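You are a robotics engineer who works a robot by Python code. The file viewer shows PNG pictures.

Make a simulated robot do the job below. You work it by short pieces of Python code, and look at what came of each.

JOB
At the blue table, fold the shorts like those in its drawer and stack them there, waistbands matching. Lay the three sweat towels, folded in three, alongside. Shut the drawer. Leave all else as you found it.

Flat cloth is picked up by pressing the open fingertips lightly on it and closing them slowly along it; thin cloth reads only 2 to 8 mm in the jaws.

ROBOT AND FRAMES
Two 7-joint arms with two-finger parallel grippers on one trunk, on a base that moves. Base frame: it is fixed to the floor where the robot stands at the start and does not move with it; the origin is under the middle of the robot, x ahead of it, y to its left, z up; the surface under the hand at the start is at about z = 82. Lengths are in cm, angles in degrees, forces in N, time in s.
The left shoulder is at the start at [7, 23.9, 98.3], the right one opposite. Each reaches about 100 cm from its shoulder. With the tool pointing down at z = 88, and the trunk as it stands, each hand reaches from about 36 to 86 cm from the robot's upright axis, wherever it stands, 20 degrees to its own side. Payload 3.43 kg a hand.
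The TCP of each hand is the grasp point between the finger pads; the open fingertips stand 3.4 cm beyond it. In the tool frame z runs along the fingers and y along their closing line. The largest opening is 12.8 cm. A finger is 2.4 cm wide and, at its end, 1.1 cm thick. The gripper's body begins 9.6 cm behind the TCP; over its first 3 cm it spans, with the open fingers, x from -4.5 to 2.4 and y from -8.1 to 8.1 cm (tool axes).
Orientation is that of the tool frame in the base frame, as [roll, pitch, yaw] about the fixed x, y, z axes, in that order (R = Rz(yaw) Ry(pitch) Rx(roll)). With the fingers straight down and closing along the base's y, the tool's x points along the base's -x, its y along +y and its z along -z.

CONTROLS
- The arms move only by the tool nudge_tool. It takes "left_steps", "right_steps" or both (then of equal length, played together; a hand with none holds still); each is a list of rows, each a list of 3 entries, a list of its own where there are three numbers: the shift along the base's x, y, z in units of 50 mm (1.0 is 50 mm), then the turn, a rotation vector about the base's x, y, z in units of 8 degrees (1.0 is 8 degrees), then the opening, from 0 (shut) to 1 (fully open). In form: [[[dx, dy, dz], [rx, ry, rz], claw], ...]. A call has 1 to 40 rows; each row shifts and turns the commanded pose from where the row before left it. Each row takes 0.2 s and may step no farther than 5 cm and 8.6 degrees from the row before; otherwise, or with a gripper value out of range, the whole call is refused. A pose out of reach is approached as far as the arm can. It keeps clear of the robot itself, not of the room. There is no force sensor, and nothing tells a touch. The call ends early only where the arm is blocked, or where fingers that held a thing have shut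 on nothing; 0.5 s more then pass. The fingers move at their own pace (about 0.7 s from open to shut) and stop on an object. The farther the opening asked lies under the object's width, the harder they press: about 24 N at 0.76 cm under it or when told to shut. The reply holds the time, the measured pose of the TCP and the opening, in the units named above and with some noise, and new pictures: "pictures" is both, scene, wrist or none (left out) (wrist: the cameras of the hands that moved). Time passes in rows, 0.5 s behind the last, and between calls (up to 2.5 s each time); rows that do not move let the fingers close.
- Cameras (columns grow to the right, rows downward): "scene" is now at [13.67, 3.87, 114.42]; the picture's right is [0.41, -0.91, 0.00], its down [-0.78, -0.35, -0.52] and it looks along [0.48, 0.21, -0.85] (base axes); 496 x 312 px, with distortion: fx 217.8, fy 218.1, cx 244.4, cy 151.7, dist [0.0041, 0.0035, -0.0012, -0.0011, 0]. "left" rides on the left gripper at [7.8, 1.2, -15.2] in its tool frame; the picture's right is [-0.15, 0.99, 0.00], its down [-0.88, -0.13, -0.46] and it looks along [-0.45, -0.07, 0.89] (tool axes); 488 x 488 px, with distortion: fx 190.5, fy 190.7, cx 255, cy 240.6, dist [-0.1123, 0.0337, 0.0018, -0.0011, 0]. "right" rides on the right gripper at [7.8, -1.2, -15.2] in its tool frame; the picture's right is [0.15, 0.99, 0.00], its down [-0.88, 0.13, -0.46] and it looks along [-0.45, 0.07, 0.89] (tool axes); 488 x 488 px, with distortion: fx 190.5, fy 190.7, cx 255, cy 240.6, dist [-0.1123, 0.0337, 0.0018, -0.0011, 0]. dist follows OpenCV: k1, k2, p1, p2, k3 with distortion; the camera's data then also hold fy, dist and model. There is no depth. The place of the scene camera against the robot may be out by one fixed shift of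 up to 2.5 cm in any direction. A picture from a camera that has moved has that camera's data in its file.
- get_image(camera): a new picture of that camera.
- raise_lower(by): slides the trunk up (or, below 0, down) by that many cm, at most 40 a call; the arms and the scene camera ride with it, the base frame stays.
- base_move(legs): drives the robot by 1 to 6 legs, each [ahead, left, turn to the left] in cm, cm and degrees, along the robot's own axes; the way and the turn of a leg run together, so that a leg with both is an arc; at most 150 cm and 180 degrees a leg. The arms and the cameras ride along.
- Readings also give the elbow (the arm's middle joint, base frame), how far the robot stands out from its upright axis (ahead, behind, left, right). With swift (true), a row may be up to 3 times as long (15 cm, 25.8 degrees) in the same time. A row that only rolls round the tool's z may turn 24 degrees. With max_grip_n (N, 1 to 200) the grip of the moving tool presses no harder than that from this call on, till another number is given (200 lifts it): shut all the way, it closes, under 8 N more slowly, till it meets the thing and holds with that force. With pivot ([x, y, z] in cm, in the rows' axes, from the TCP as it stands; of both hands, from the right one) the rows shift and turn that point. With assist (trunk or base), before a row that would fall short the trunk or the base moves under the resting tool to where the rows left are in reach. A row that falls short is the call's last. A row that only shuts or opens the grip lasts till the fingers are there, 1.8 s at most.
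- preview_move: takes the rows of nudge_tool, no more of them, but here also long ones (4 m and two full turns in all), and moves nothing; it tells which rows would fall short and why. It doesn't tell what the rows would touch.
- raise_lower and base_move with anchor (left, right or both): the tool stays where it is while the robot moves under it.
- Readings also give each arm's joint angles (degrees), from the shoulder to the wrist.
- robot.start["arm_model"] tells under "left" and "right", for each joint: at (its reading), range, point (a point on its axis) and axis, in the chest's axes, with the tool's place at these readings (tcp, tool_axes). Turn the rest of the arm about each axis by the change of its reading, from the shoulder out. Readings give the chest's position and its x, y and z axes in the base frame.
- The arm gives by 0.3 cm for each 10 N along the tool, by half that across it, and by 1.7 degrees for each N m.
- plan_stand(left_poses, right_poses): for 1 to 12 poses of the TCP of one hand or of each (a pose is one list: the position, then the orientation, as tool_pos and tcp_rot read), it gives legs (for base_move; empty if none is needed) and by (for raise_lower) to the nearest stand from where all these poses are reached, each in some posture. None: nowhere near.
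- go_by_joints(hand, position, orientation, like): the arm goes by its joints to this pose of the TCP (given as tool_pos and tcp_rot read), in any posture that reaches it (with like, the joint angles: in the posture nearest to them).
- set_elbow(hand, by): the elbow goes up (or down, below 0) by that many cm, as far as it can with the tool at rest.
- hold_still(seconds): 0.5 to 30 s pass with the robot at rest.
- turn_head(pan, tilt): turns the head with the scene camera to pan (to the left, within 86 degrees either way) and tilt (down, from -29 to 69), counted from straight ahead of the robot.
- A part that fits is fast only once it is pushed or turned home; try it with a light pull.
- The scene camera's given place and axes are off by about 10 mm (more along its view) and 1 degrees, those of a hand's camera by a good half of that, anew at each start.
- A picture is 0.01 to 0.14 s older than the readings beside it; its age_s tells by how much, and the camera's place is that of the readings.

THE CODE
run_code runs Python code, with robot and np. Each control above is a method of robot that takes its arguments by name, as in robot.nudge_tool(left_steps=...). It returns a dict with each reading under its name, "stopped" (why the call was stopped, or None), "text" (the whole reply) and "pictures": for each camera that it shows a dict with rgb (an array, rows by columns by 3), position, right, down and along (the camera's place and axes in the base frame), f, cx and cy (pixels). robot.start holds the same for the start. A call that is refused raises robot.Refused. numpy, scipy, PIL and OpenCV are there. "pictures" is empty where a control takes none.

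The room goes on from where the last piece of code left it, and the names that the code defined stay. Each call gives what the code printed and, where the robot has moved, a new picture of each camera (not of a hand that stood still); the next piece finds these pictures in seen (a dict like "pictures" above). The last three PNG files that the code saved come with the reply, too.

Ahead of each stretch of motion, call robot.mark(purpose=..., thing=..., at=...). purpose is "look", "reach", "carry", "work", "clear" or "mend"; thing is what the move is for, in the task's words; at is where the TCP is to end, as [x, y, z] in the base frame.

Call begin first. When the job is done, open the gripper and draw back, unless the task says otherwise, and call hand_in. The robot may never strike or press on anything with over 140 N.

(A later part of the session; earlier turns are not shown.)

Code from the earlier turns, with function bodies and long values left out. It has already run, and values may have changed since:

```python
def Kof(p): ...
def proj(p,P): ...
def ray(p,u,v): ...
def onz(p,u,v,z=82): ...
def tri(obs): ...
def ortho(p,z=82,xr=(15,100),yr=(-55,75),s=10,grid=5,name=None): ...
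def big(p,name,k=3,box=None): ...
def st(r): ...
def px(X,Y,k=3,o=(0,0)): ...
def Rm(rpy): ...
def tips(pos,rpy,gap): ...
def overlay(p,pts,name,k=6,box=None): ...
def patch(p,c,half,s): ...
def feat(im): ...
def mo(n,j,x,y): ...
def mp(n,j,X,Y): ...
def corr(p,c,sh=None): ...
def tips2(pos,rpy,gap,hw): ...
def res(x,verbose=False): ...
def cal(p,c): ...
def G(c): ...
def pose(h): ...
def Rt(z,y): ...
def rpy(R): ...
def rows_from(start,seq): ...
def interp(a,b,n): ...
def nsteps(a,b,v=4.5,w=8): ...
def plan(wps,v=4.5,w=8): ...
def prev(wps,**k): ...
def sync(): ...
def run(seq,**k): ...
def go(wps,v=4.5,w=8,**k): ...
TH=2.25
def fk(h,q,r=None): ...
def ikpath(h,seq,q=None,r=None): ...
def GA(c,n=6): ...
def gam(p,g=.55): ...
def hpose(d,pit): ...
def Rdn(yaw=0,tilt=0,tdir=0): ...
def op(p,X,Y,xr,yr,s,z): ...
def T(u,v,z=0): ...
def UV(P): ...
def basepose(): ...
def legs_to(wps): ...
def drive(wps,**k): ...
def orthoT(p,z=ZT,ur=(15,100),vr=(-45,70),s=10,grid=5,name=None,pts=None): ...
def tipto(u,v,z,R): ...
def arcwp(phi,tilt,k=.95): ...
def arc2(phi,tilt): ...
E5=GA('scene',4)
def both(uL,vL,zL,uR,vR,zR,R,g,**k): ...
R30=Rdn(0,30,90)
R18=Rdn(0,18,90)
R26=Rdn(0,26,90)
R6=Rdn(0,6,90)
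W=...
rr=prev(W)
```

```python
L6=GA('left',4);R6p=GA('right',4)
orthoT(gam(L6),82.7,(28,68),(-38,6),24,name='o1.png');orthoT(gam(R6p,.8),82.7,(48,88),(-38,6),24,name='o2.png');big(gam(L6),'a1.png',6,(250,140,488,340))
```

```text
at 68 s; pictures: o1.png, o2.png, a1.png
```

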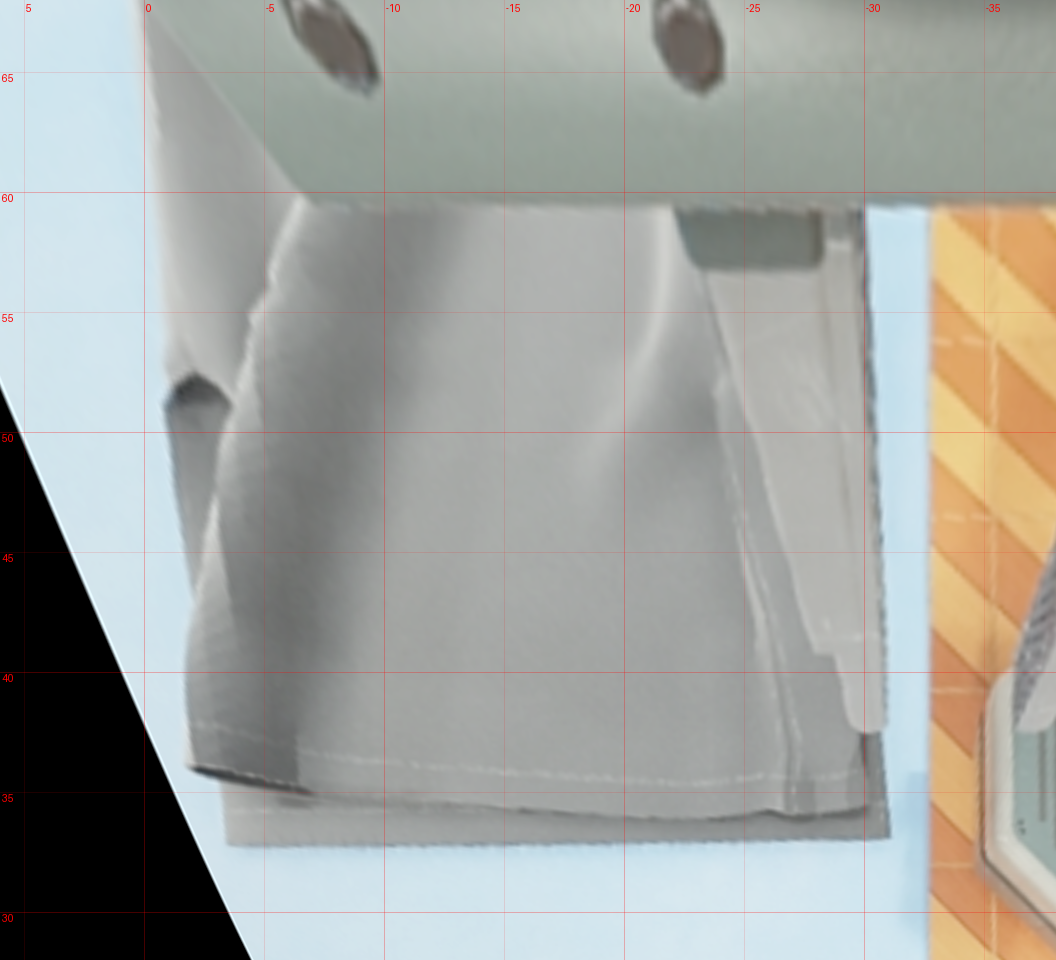

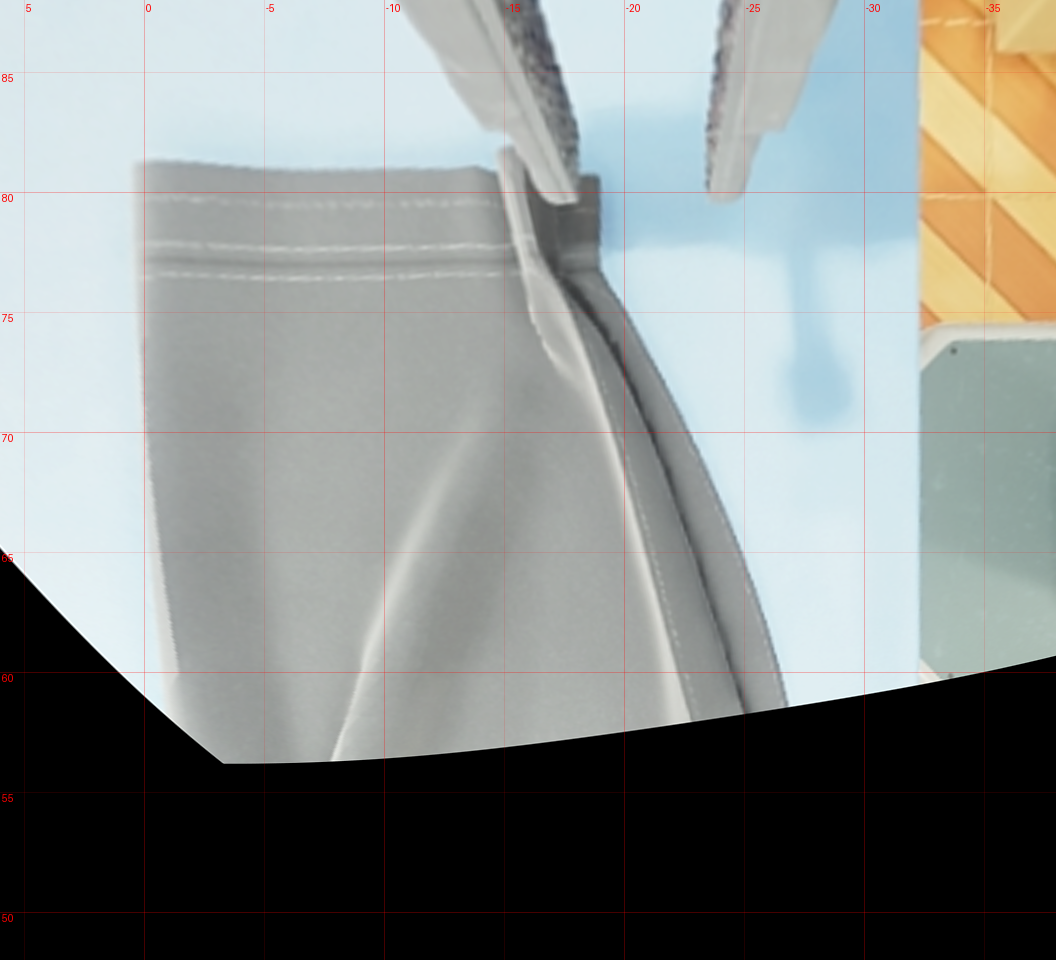

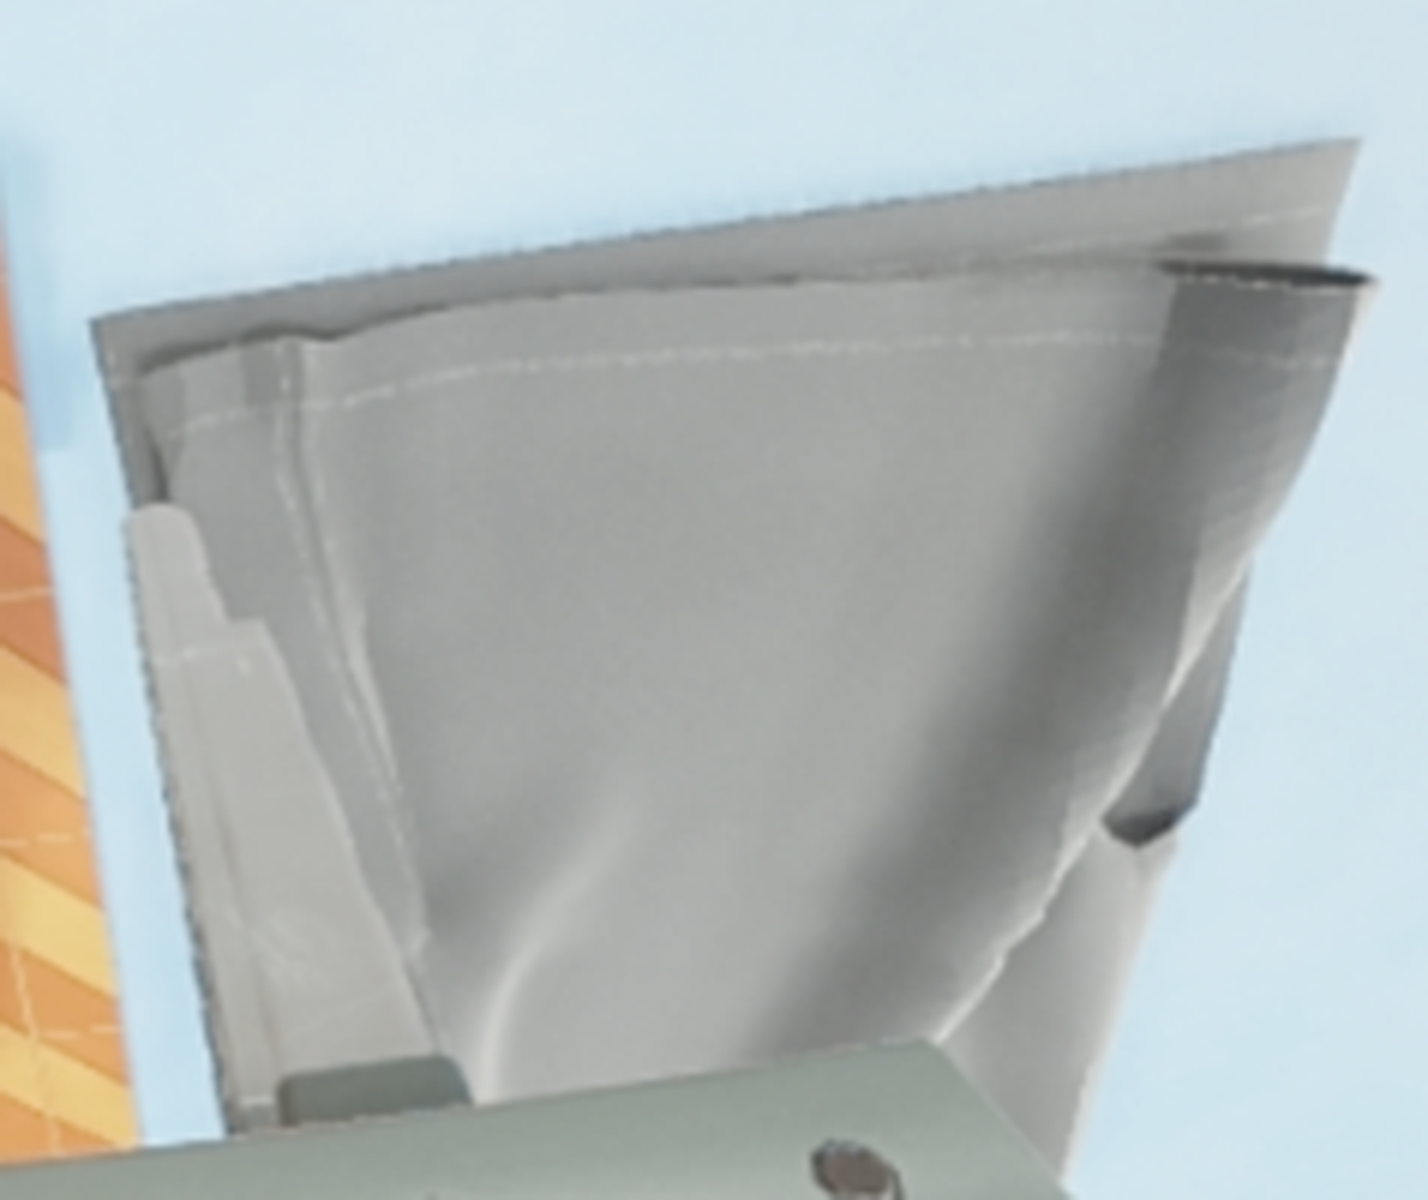

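```python
R0_=Rdn(0);g=3.2/12.8
robot.mark(purpose='mend',thing='shorts',at=T(43,-29,86.5).tolist())
W=[both(43,-25.7,86,68,-20.1,86,R0_,g),both(43,-25.7,82.65,68,-20.1,82.65,R0_,g,v=1.2)]
r=go(W)
big(gam(G('left')),'a1.png',6,(170,170,340,300));big(G('right'),'a2.png',6,(170,170,340,300))
```

```text
left [ 44.03 -24.04  86.13] [179.9, -0.1, -177.6] err [ 0.05 -0.05  0.08] 0.2 gap 3.12 elb [13.4, -27.09, 124.0] t 69.3
right [ 68.69 -17.47  86.09] [179.9, 0.3, -177.9] err [-0.05 -0.06  0.04] 0.3 gap 3.17 elb [100.5, -22.8, 120.1] t 69.3
at 69 s; pictures: scene, right, left, a1.png, a2.png
```

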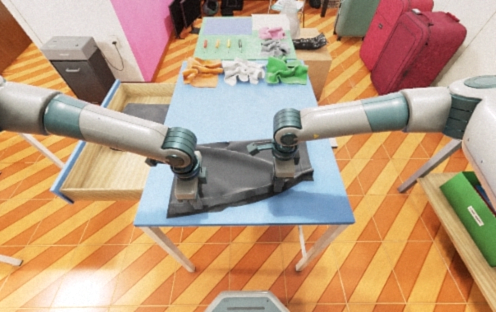

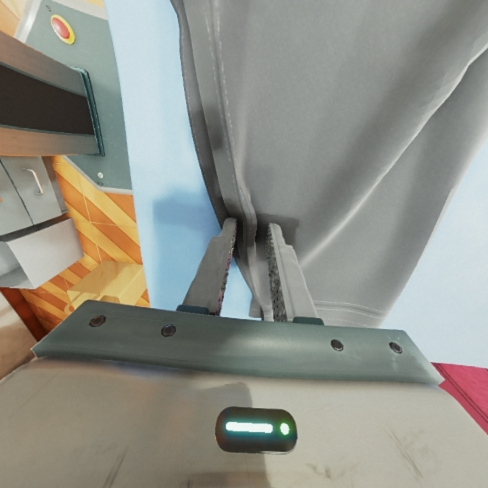

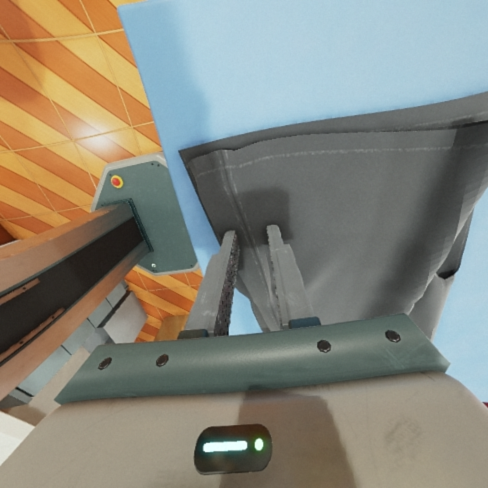

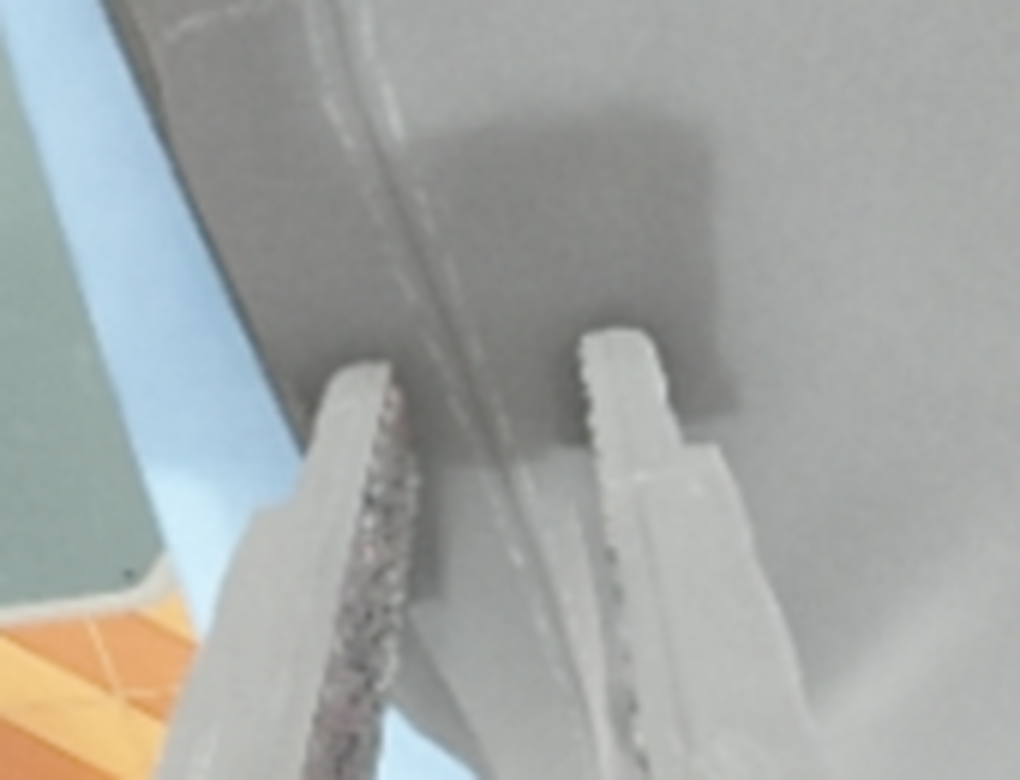

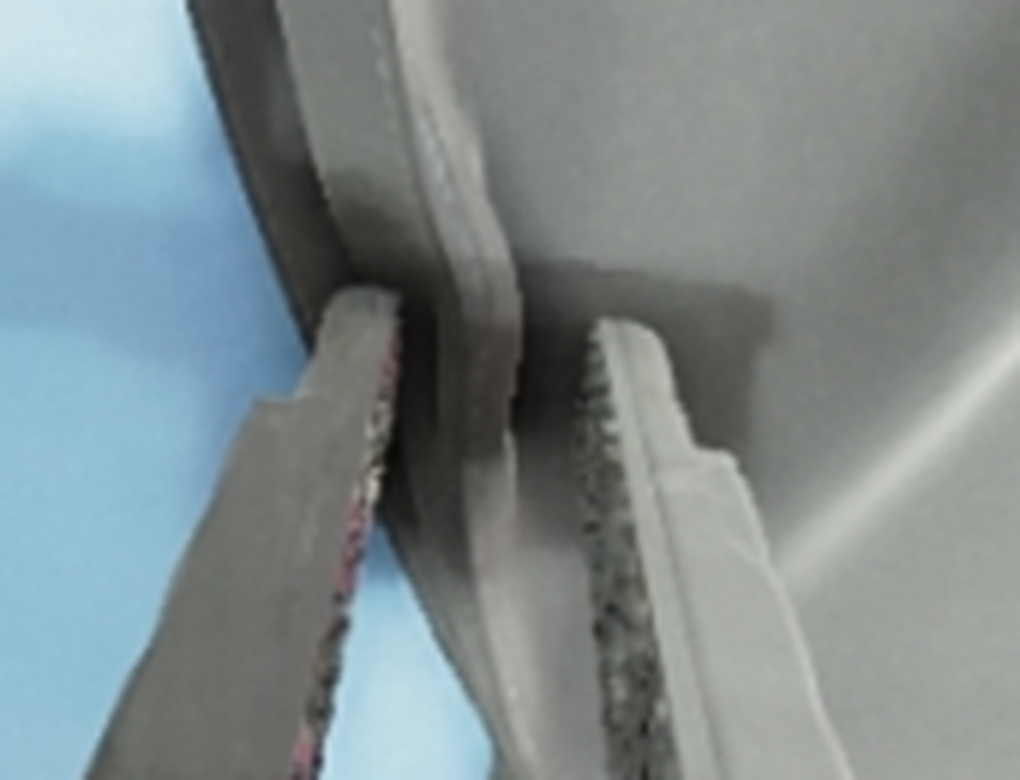

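```python
r=go([both(43,-26.0,82.45,68,-20.3,82.6,R0_,2.6/12.8),both(43,-27.1,82.45,68,-21.3,82.6,R0_,0,n=4),{'n':2}])
big(gam(G('left')),'a1.png',6,(170,170,340,300));big(G('right'),'a2.png',6,(170,170,340,300))
```

```text
left [ 44.03 -25.39  85.95] [179.9, 0.1, -177.6] err [-0.   0.   0.1] 0.2 gap 0.21 elb [13.2, -27.3, 123.6] t 71.1
right [ 68.78 -18.61  86.14] [179.8, 0.0, -177.8] err [-0.    0.    0.14] 0.2 gap 0.86 elb [100.9, -23.0, 119.9] t 71.1
at 71 s; pictures: scene, right, left, a1.png, a2.png
```

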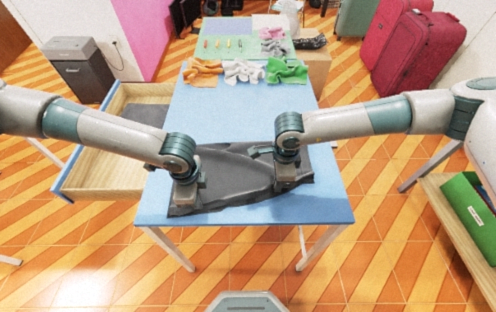

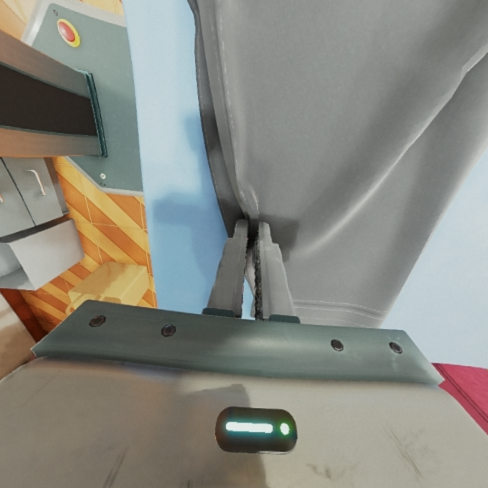

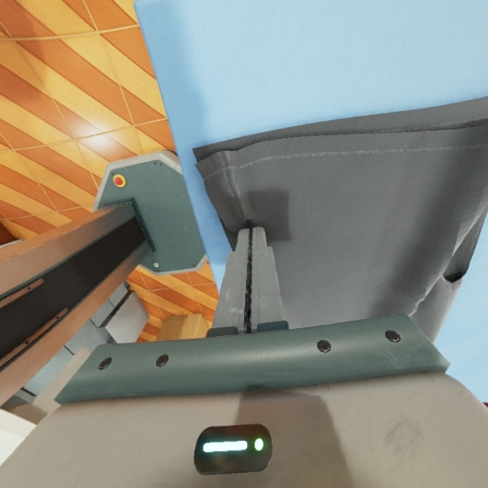

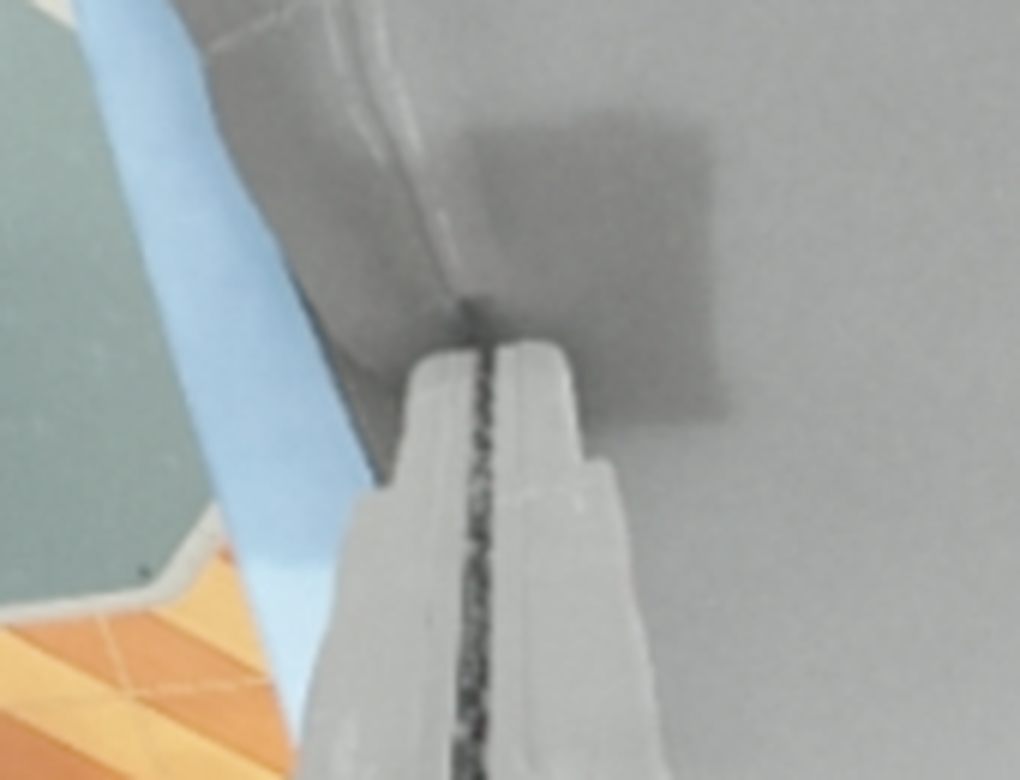

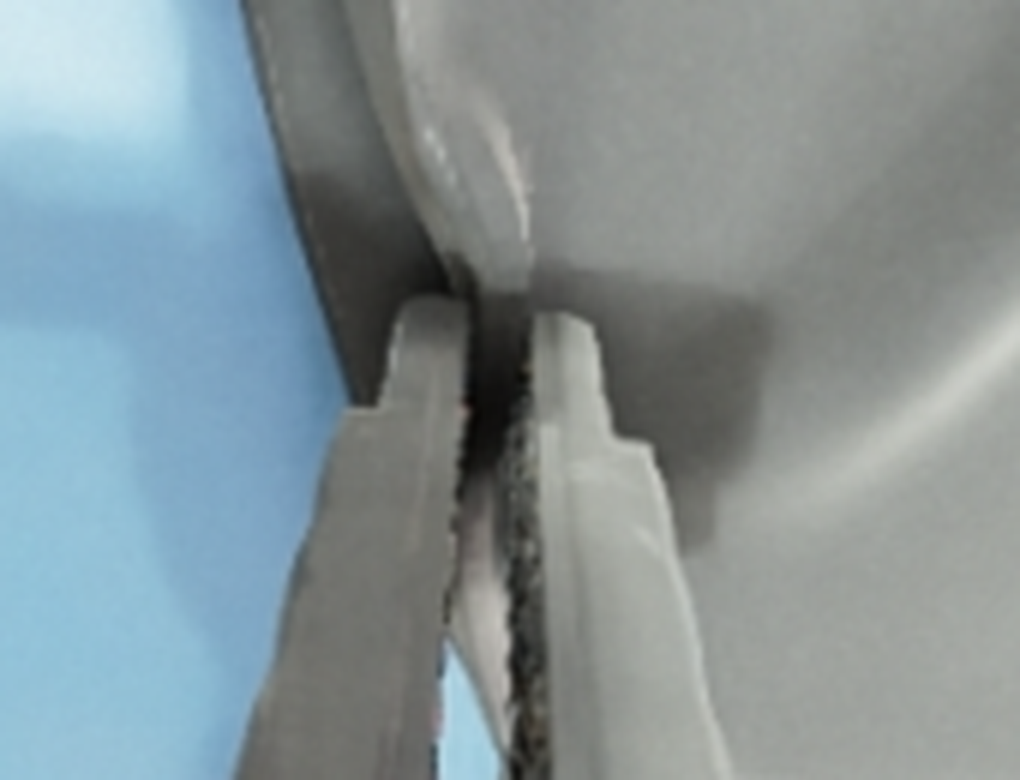

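```python
r=go([both(43,-27.6,83.6,68,-21.6,83.6,R0_,0),both(42.8,-30.5,83.4,68.1,-23.3,83.4,R0_,0,n=4)])
E7=GA('scene',3);orthoT(gam(E7),82.5,(20,95),(-40,20),14,name='o1.png')
```

```text
left [ 43.96 -28.78  86.86] [179.9, 0.1, -177.5] err [-0.    0.02  0.06] 0.3 gap 0.21 elb [12.8, -27.5, 123.7] t 72.5
right [ 68.94 -20.59  86.95] [179.7, -0.2, -177.7] err [-0.02  0.02  0.15] 0.4 gap 0.31 elb [101.5, -23.3, 120.1] t 72.5
at 73 s; pictures: scene, right, left, o1.png
```

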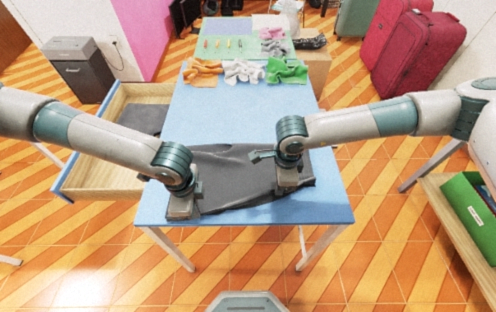

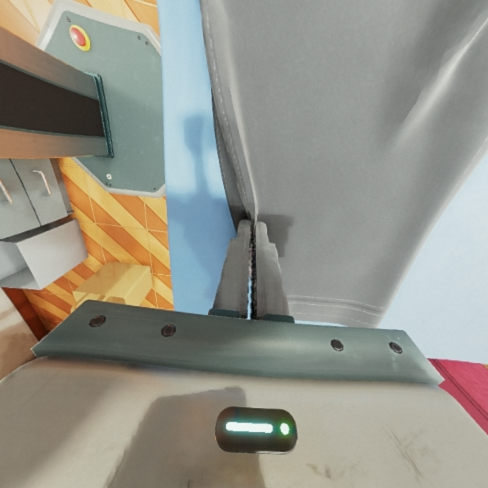

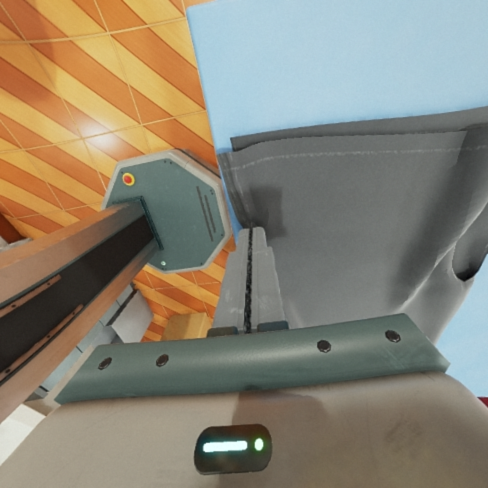

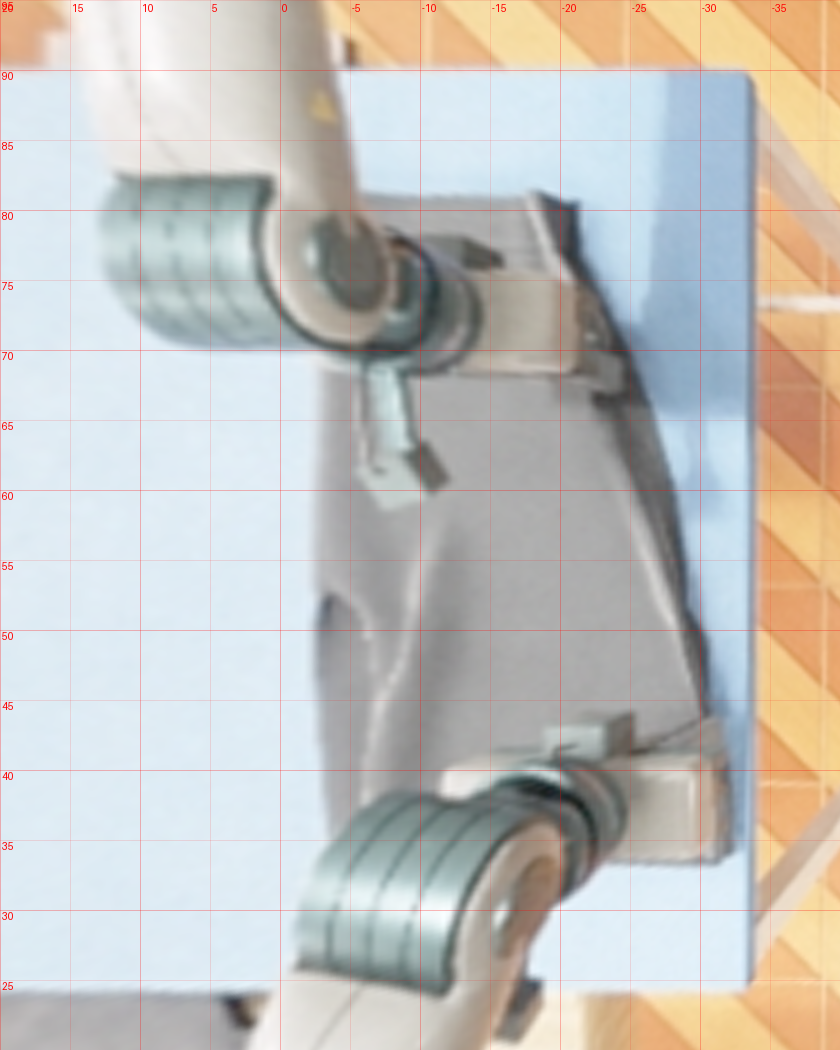

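```python
robot.mark(purpose='clear',thing='shorts',at=T(40,-24,101).tolist())
r=go([both(42.8,-30.7,83.4,68.1,-23.5,83.4,R0_,.13,n=2),both(42.8,-32,84,68.1,-25,84,R0_,.18,n=2),both(42,-29,90,70,-23,90,R0_,.4),both(38,-24,97,74,-20,97,R0_,.6)])
E7=GA('scene',4);orthoT(gam(E7),82.5,(20,95),(-40,20),14,name='o1.png')
L6=GA('left',4);R6p=GA('right',4)
orthoT(gam(L6),82.7,(28,68),(-38,6),24,name='o2.png');orthoT(gam(R6p,.8),82.7,(45,88),(-38,6),24,name='o3.png')
```

```text
left [ 38.94 -22.54 100.43] [-179.9, 0.2, -177.5] err [ 0.03 -0.05  0.03] 0.3 gap 7.72 elb [7.6, -31.5, 133.9] t 75.1
right [ 74.71 -17.03 100.46] [179.8, 0.1, -177.8] err [-0.02  0.05  0.06] 0.2 gap 7.72 elb [107.2, -25.5, 129.1] t 75.1
at 75 s; pictures: scene, right, left, o1.png, o2.png, o3.png
```

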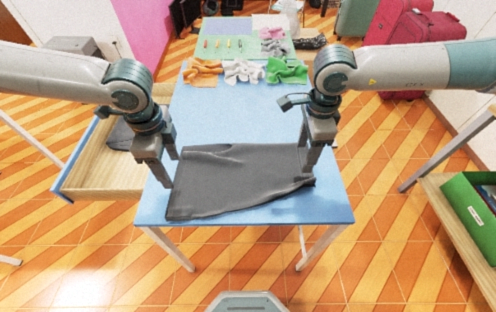

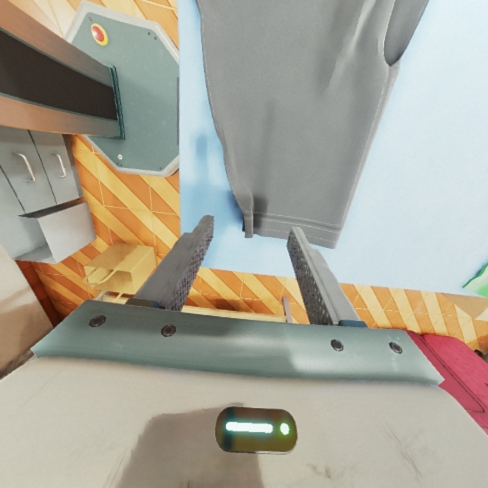

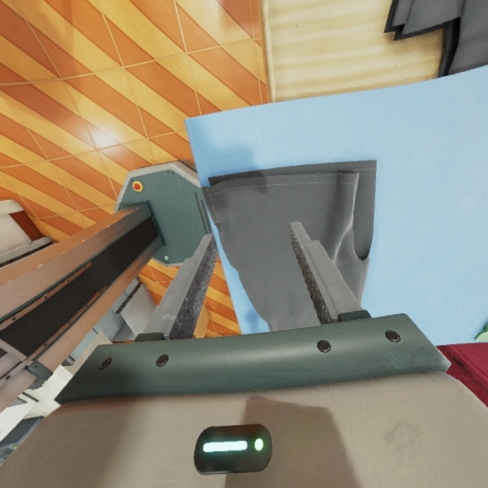

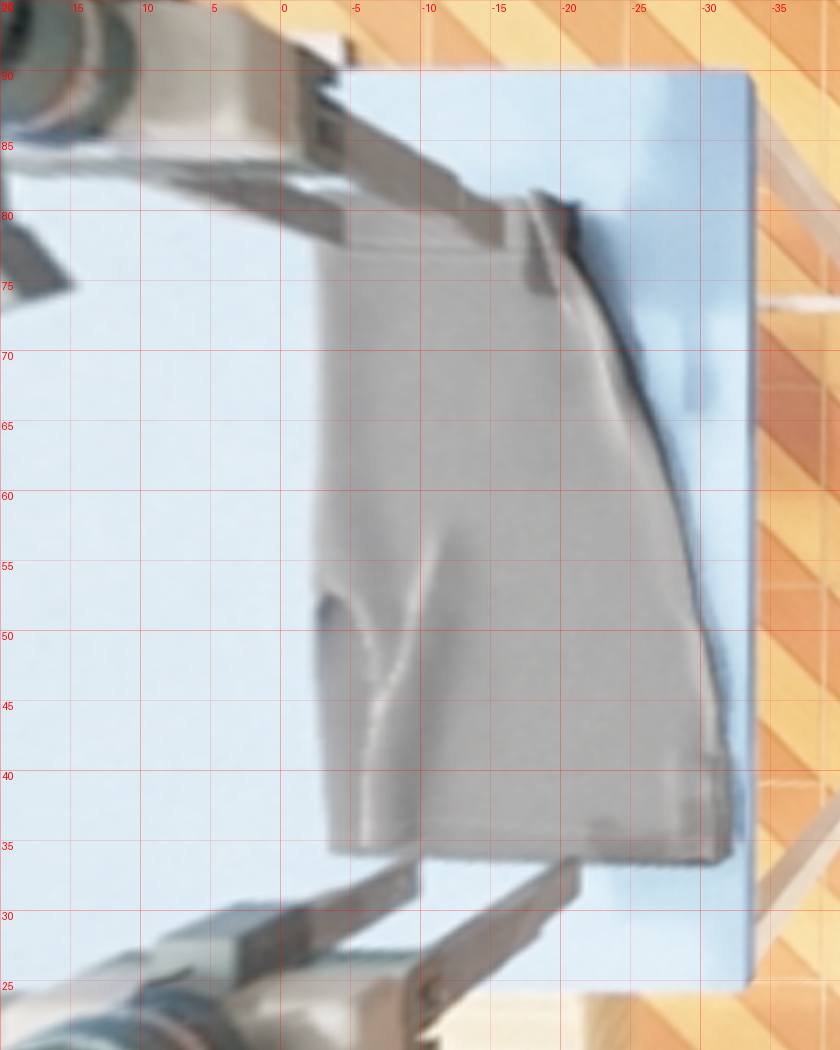

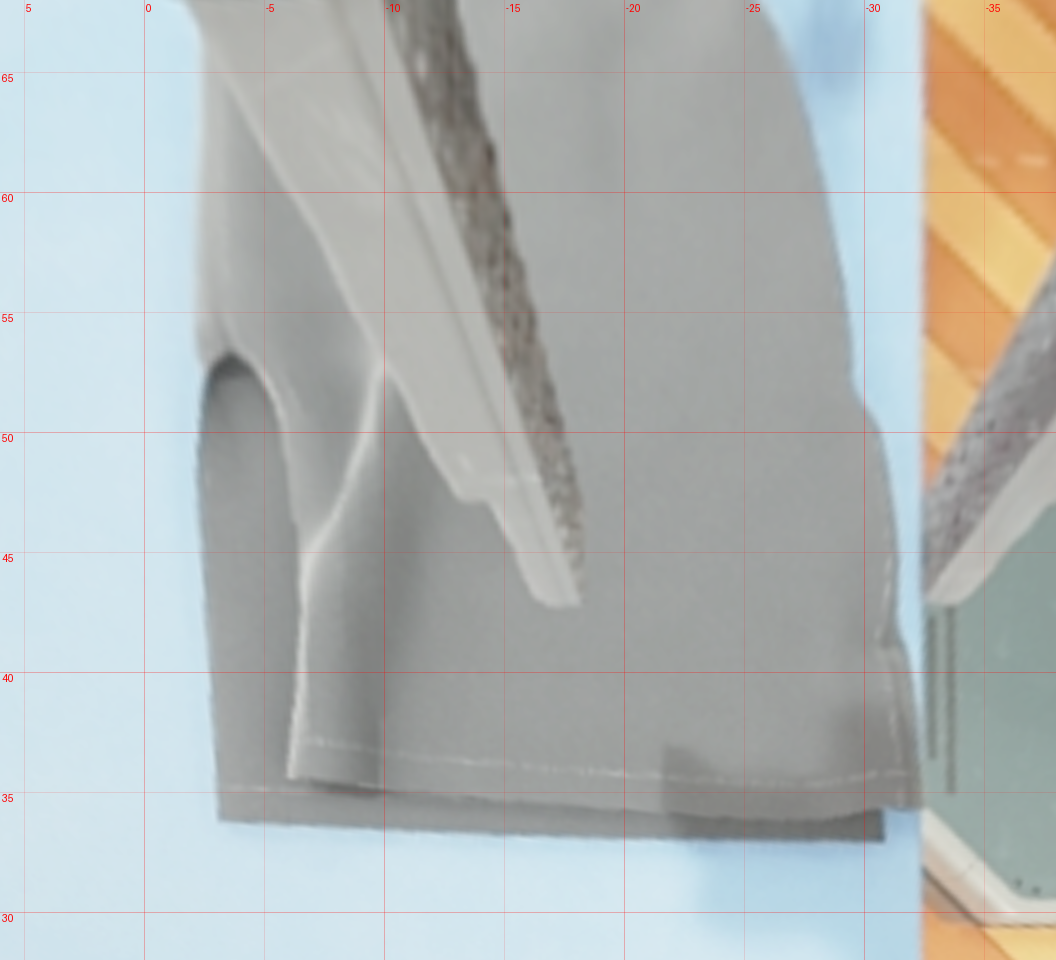

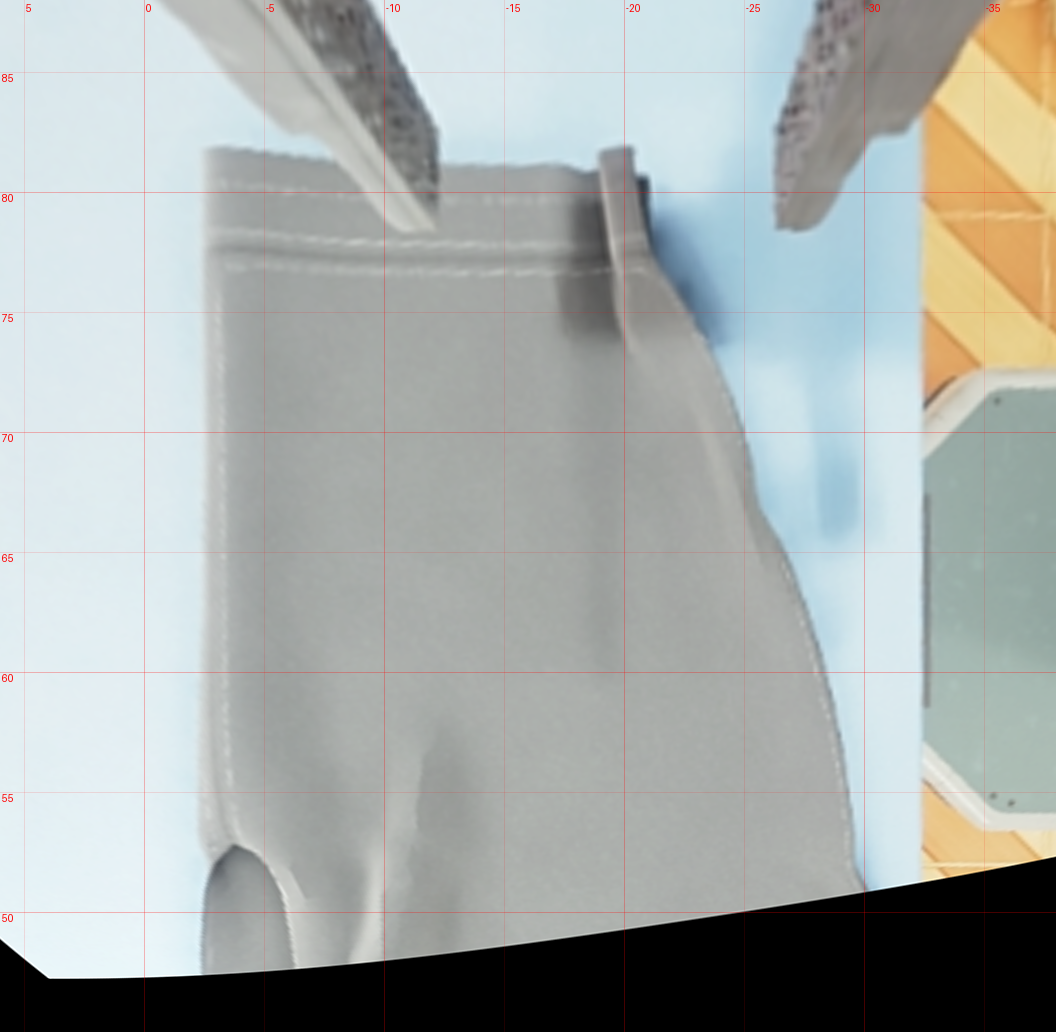

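```python
P=T(-17,-16.5)
robot.mark(purpose='reach',thing='shorts',at=T(54.5,-7,86).tolist())
r=drive([(12,-68,50),(-20,-45,10),(P[0],P[1],TH)])
print(r['left_joint angles'],r['right_joint angles'])
F1=GA('scene',3);orthoT(gam(F1),82.5,(20,95),(-40,20),14,name='o1.png')
```

```text
stopped: None | clock: 81.8 | left_tool_pos: [31.35, 3.4, 100.53] | left_tcp_rot: [-180.0, 0.1, 91.5] | left_finger_gap: 7.72 | right_tool_pos: [36.23, -32.47, 100.47] | right_tcp_rot: [179.9, -0.1, 91.3] | right_finger_gap: 7.72 | robot x, y, heading: [-15.8, -16.46, 1.3] | chest position: [-15.37, -16.98, 128.43]
[101.5, 42.8, -112.2, 127.1, 88.0, -73.3, -6.9] [91.8, 40.0, -99.3, 119.4, -93.1, 82.2, -10.3]
at 82 s; pictures: scene, right, left, o1.png
```

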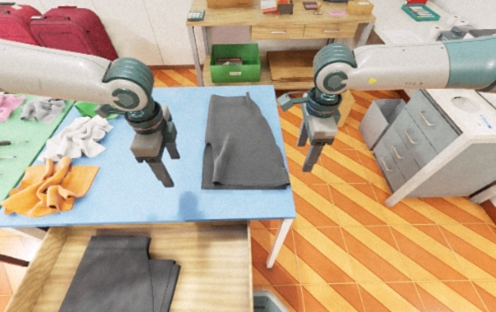

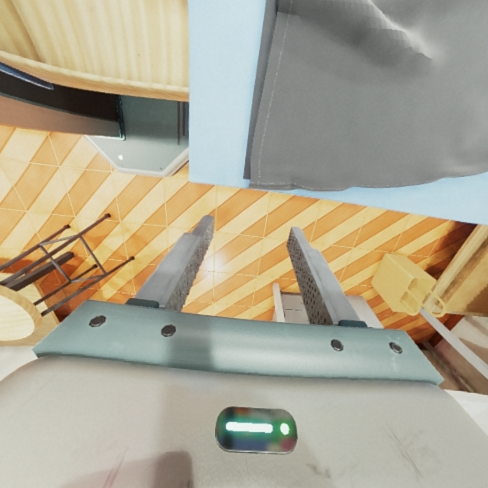

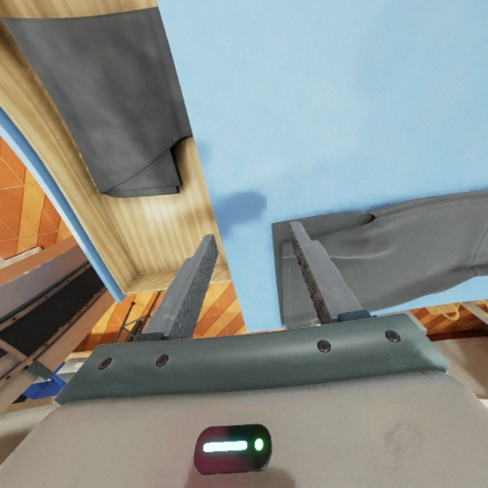

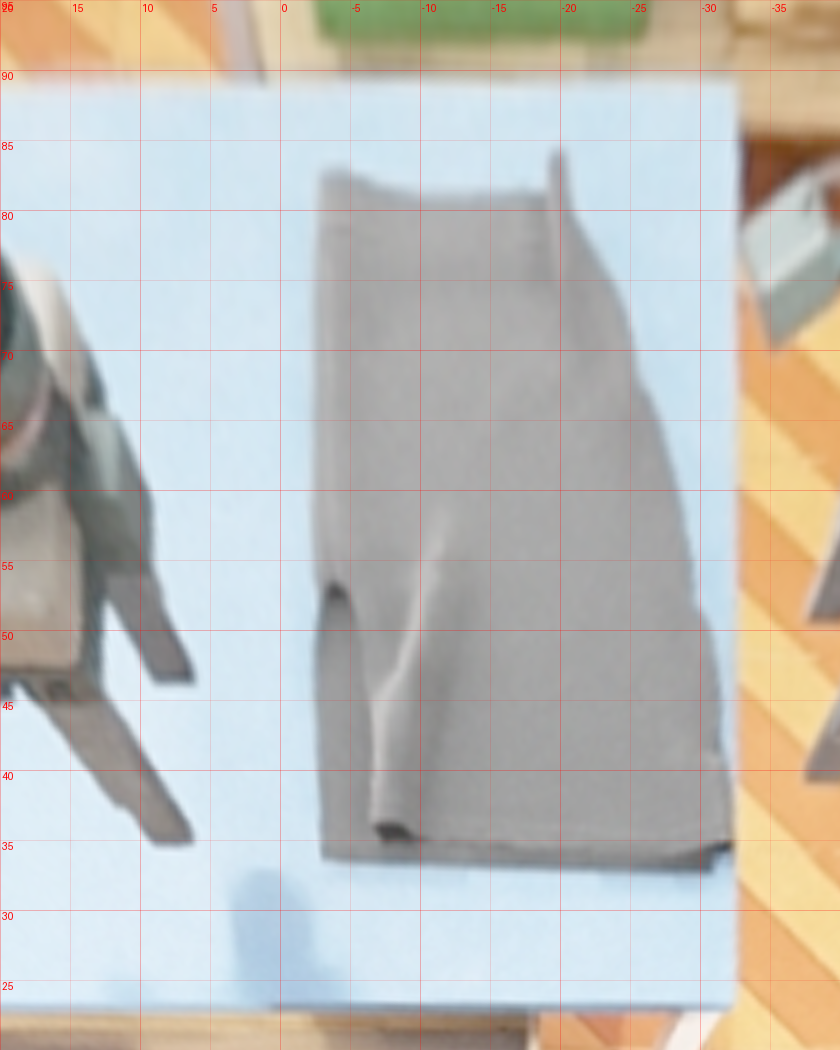

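```python
RX=Rdn(-90);g8=8.4/12.8
W=[both(54.6,-7.8,87,54.6,-26.6,87,RX,g8),both(54.6,-7.8,83,54.6,-26.6,83,RX,g8,v=2),both(54.6,-7.8,82.1,54.6,-26.6,82.1,RX,g8,v=.5)]
rr=prev(W)
if 'every row' in rr['text']:
    r=go(W)
    big(gam(G('left')),'a1.png',4,(100,120,410,330));big(G('right'),'a2.png',4,(100,120,410,330))
```

```text
every row is in reach
left [54.9  -5.47 85.86] [180.0, 0.1, 92.2] err [0.04 0.18 0.36] 0.1 gap 8.29 elb [32.1, 16.4, 122.5] t 84.7
right [ 55.69 -24.17  85.88] [179.9, 0.1, 92.4] err [0.09 0.27 0.38] 0.2 gap 8.4 elb [33.2, -47.7, 119.7] t 84.7
at 85 s; pictures: scene, right, left, a1.png, a2.png
```

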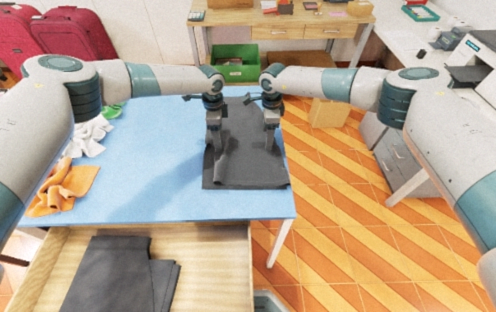

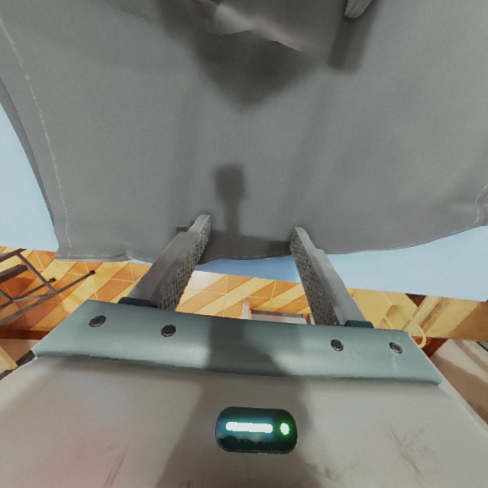

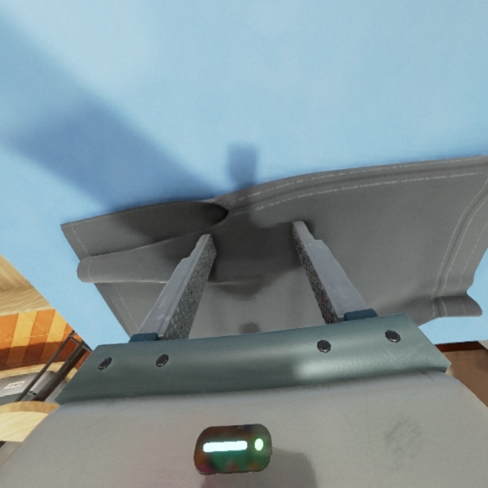

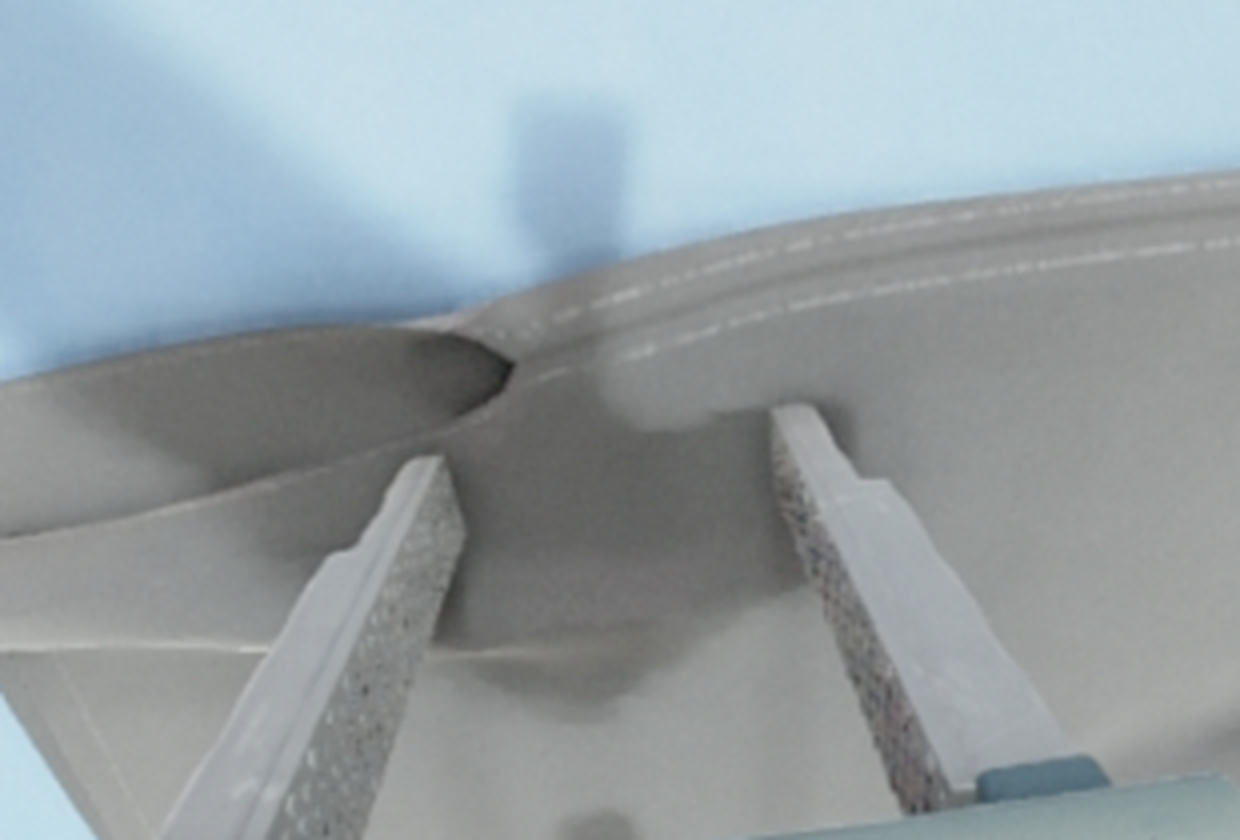

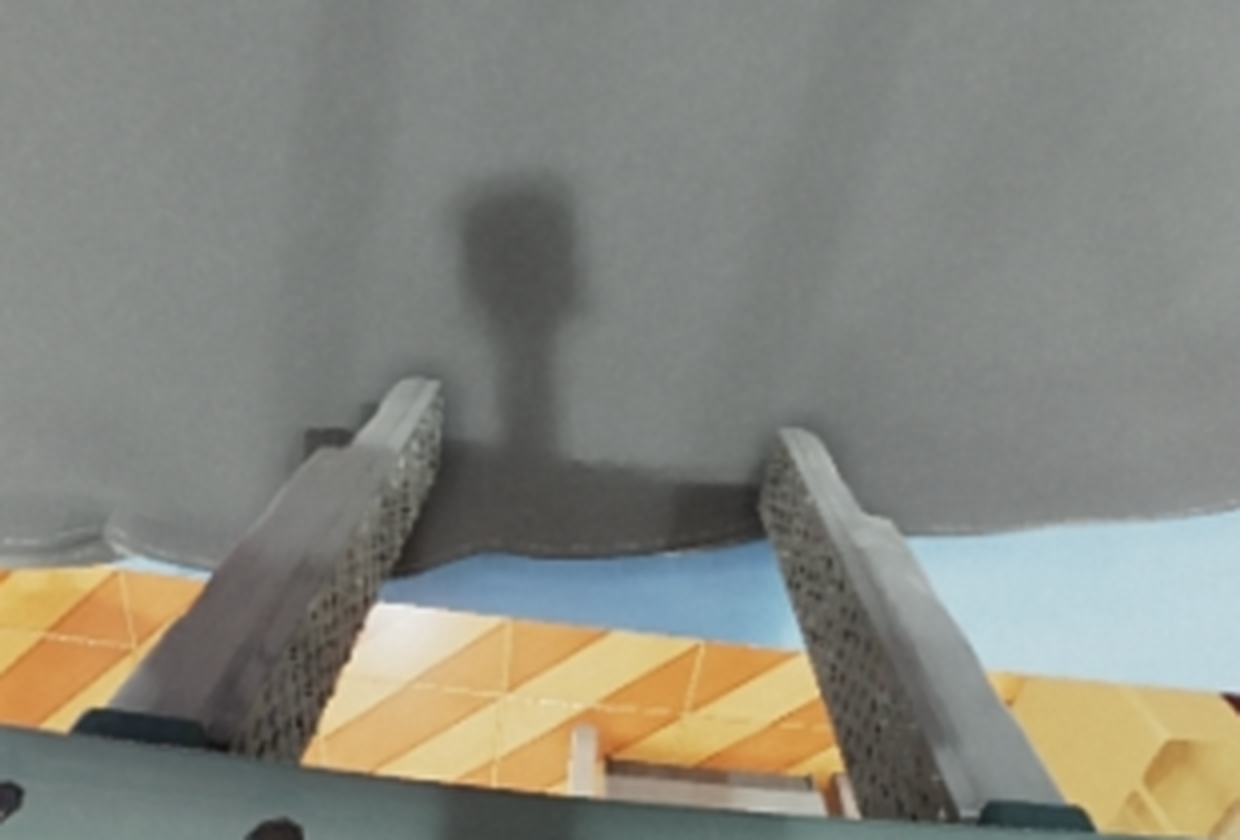

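```python
r=go([{'left':(None,None,0),'right':(None,None,0),'n':14},{'n':2}])
big(gam(G('left')),'a1.png',4,(100,120,410,330));big(gam(G('right'),.8),'a2.png',3,(0,0,488,330));big(gam(GA('scene',3)),'a3.png',9,(180,80,320,200))
```

```text
left [55.05 -5.53 85.93] [179.5, 0.3, 92.3] err [0.19 0.12 0.43] 0.6 gap 0.96 elb [32.1, 16.6, 122.5] t 88.2
right [ 55.7  -24.15  85.92] [179.8, 0.0, 92.2] err [0.1  0.29 0.42] 0.2 gap 1.07 elb [33.2, -47.8, 119.8] t 88.2
at 88 s; pictures: scene, right, left, a1.png, a2.png, a3.png
```

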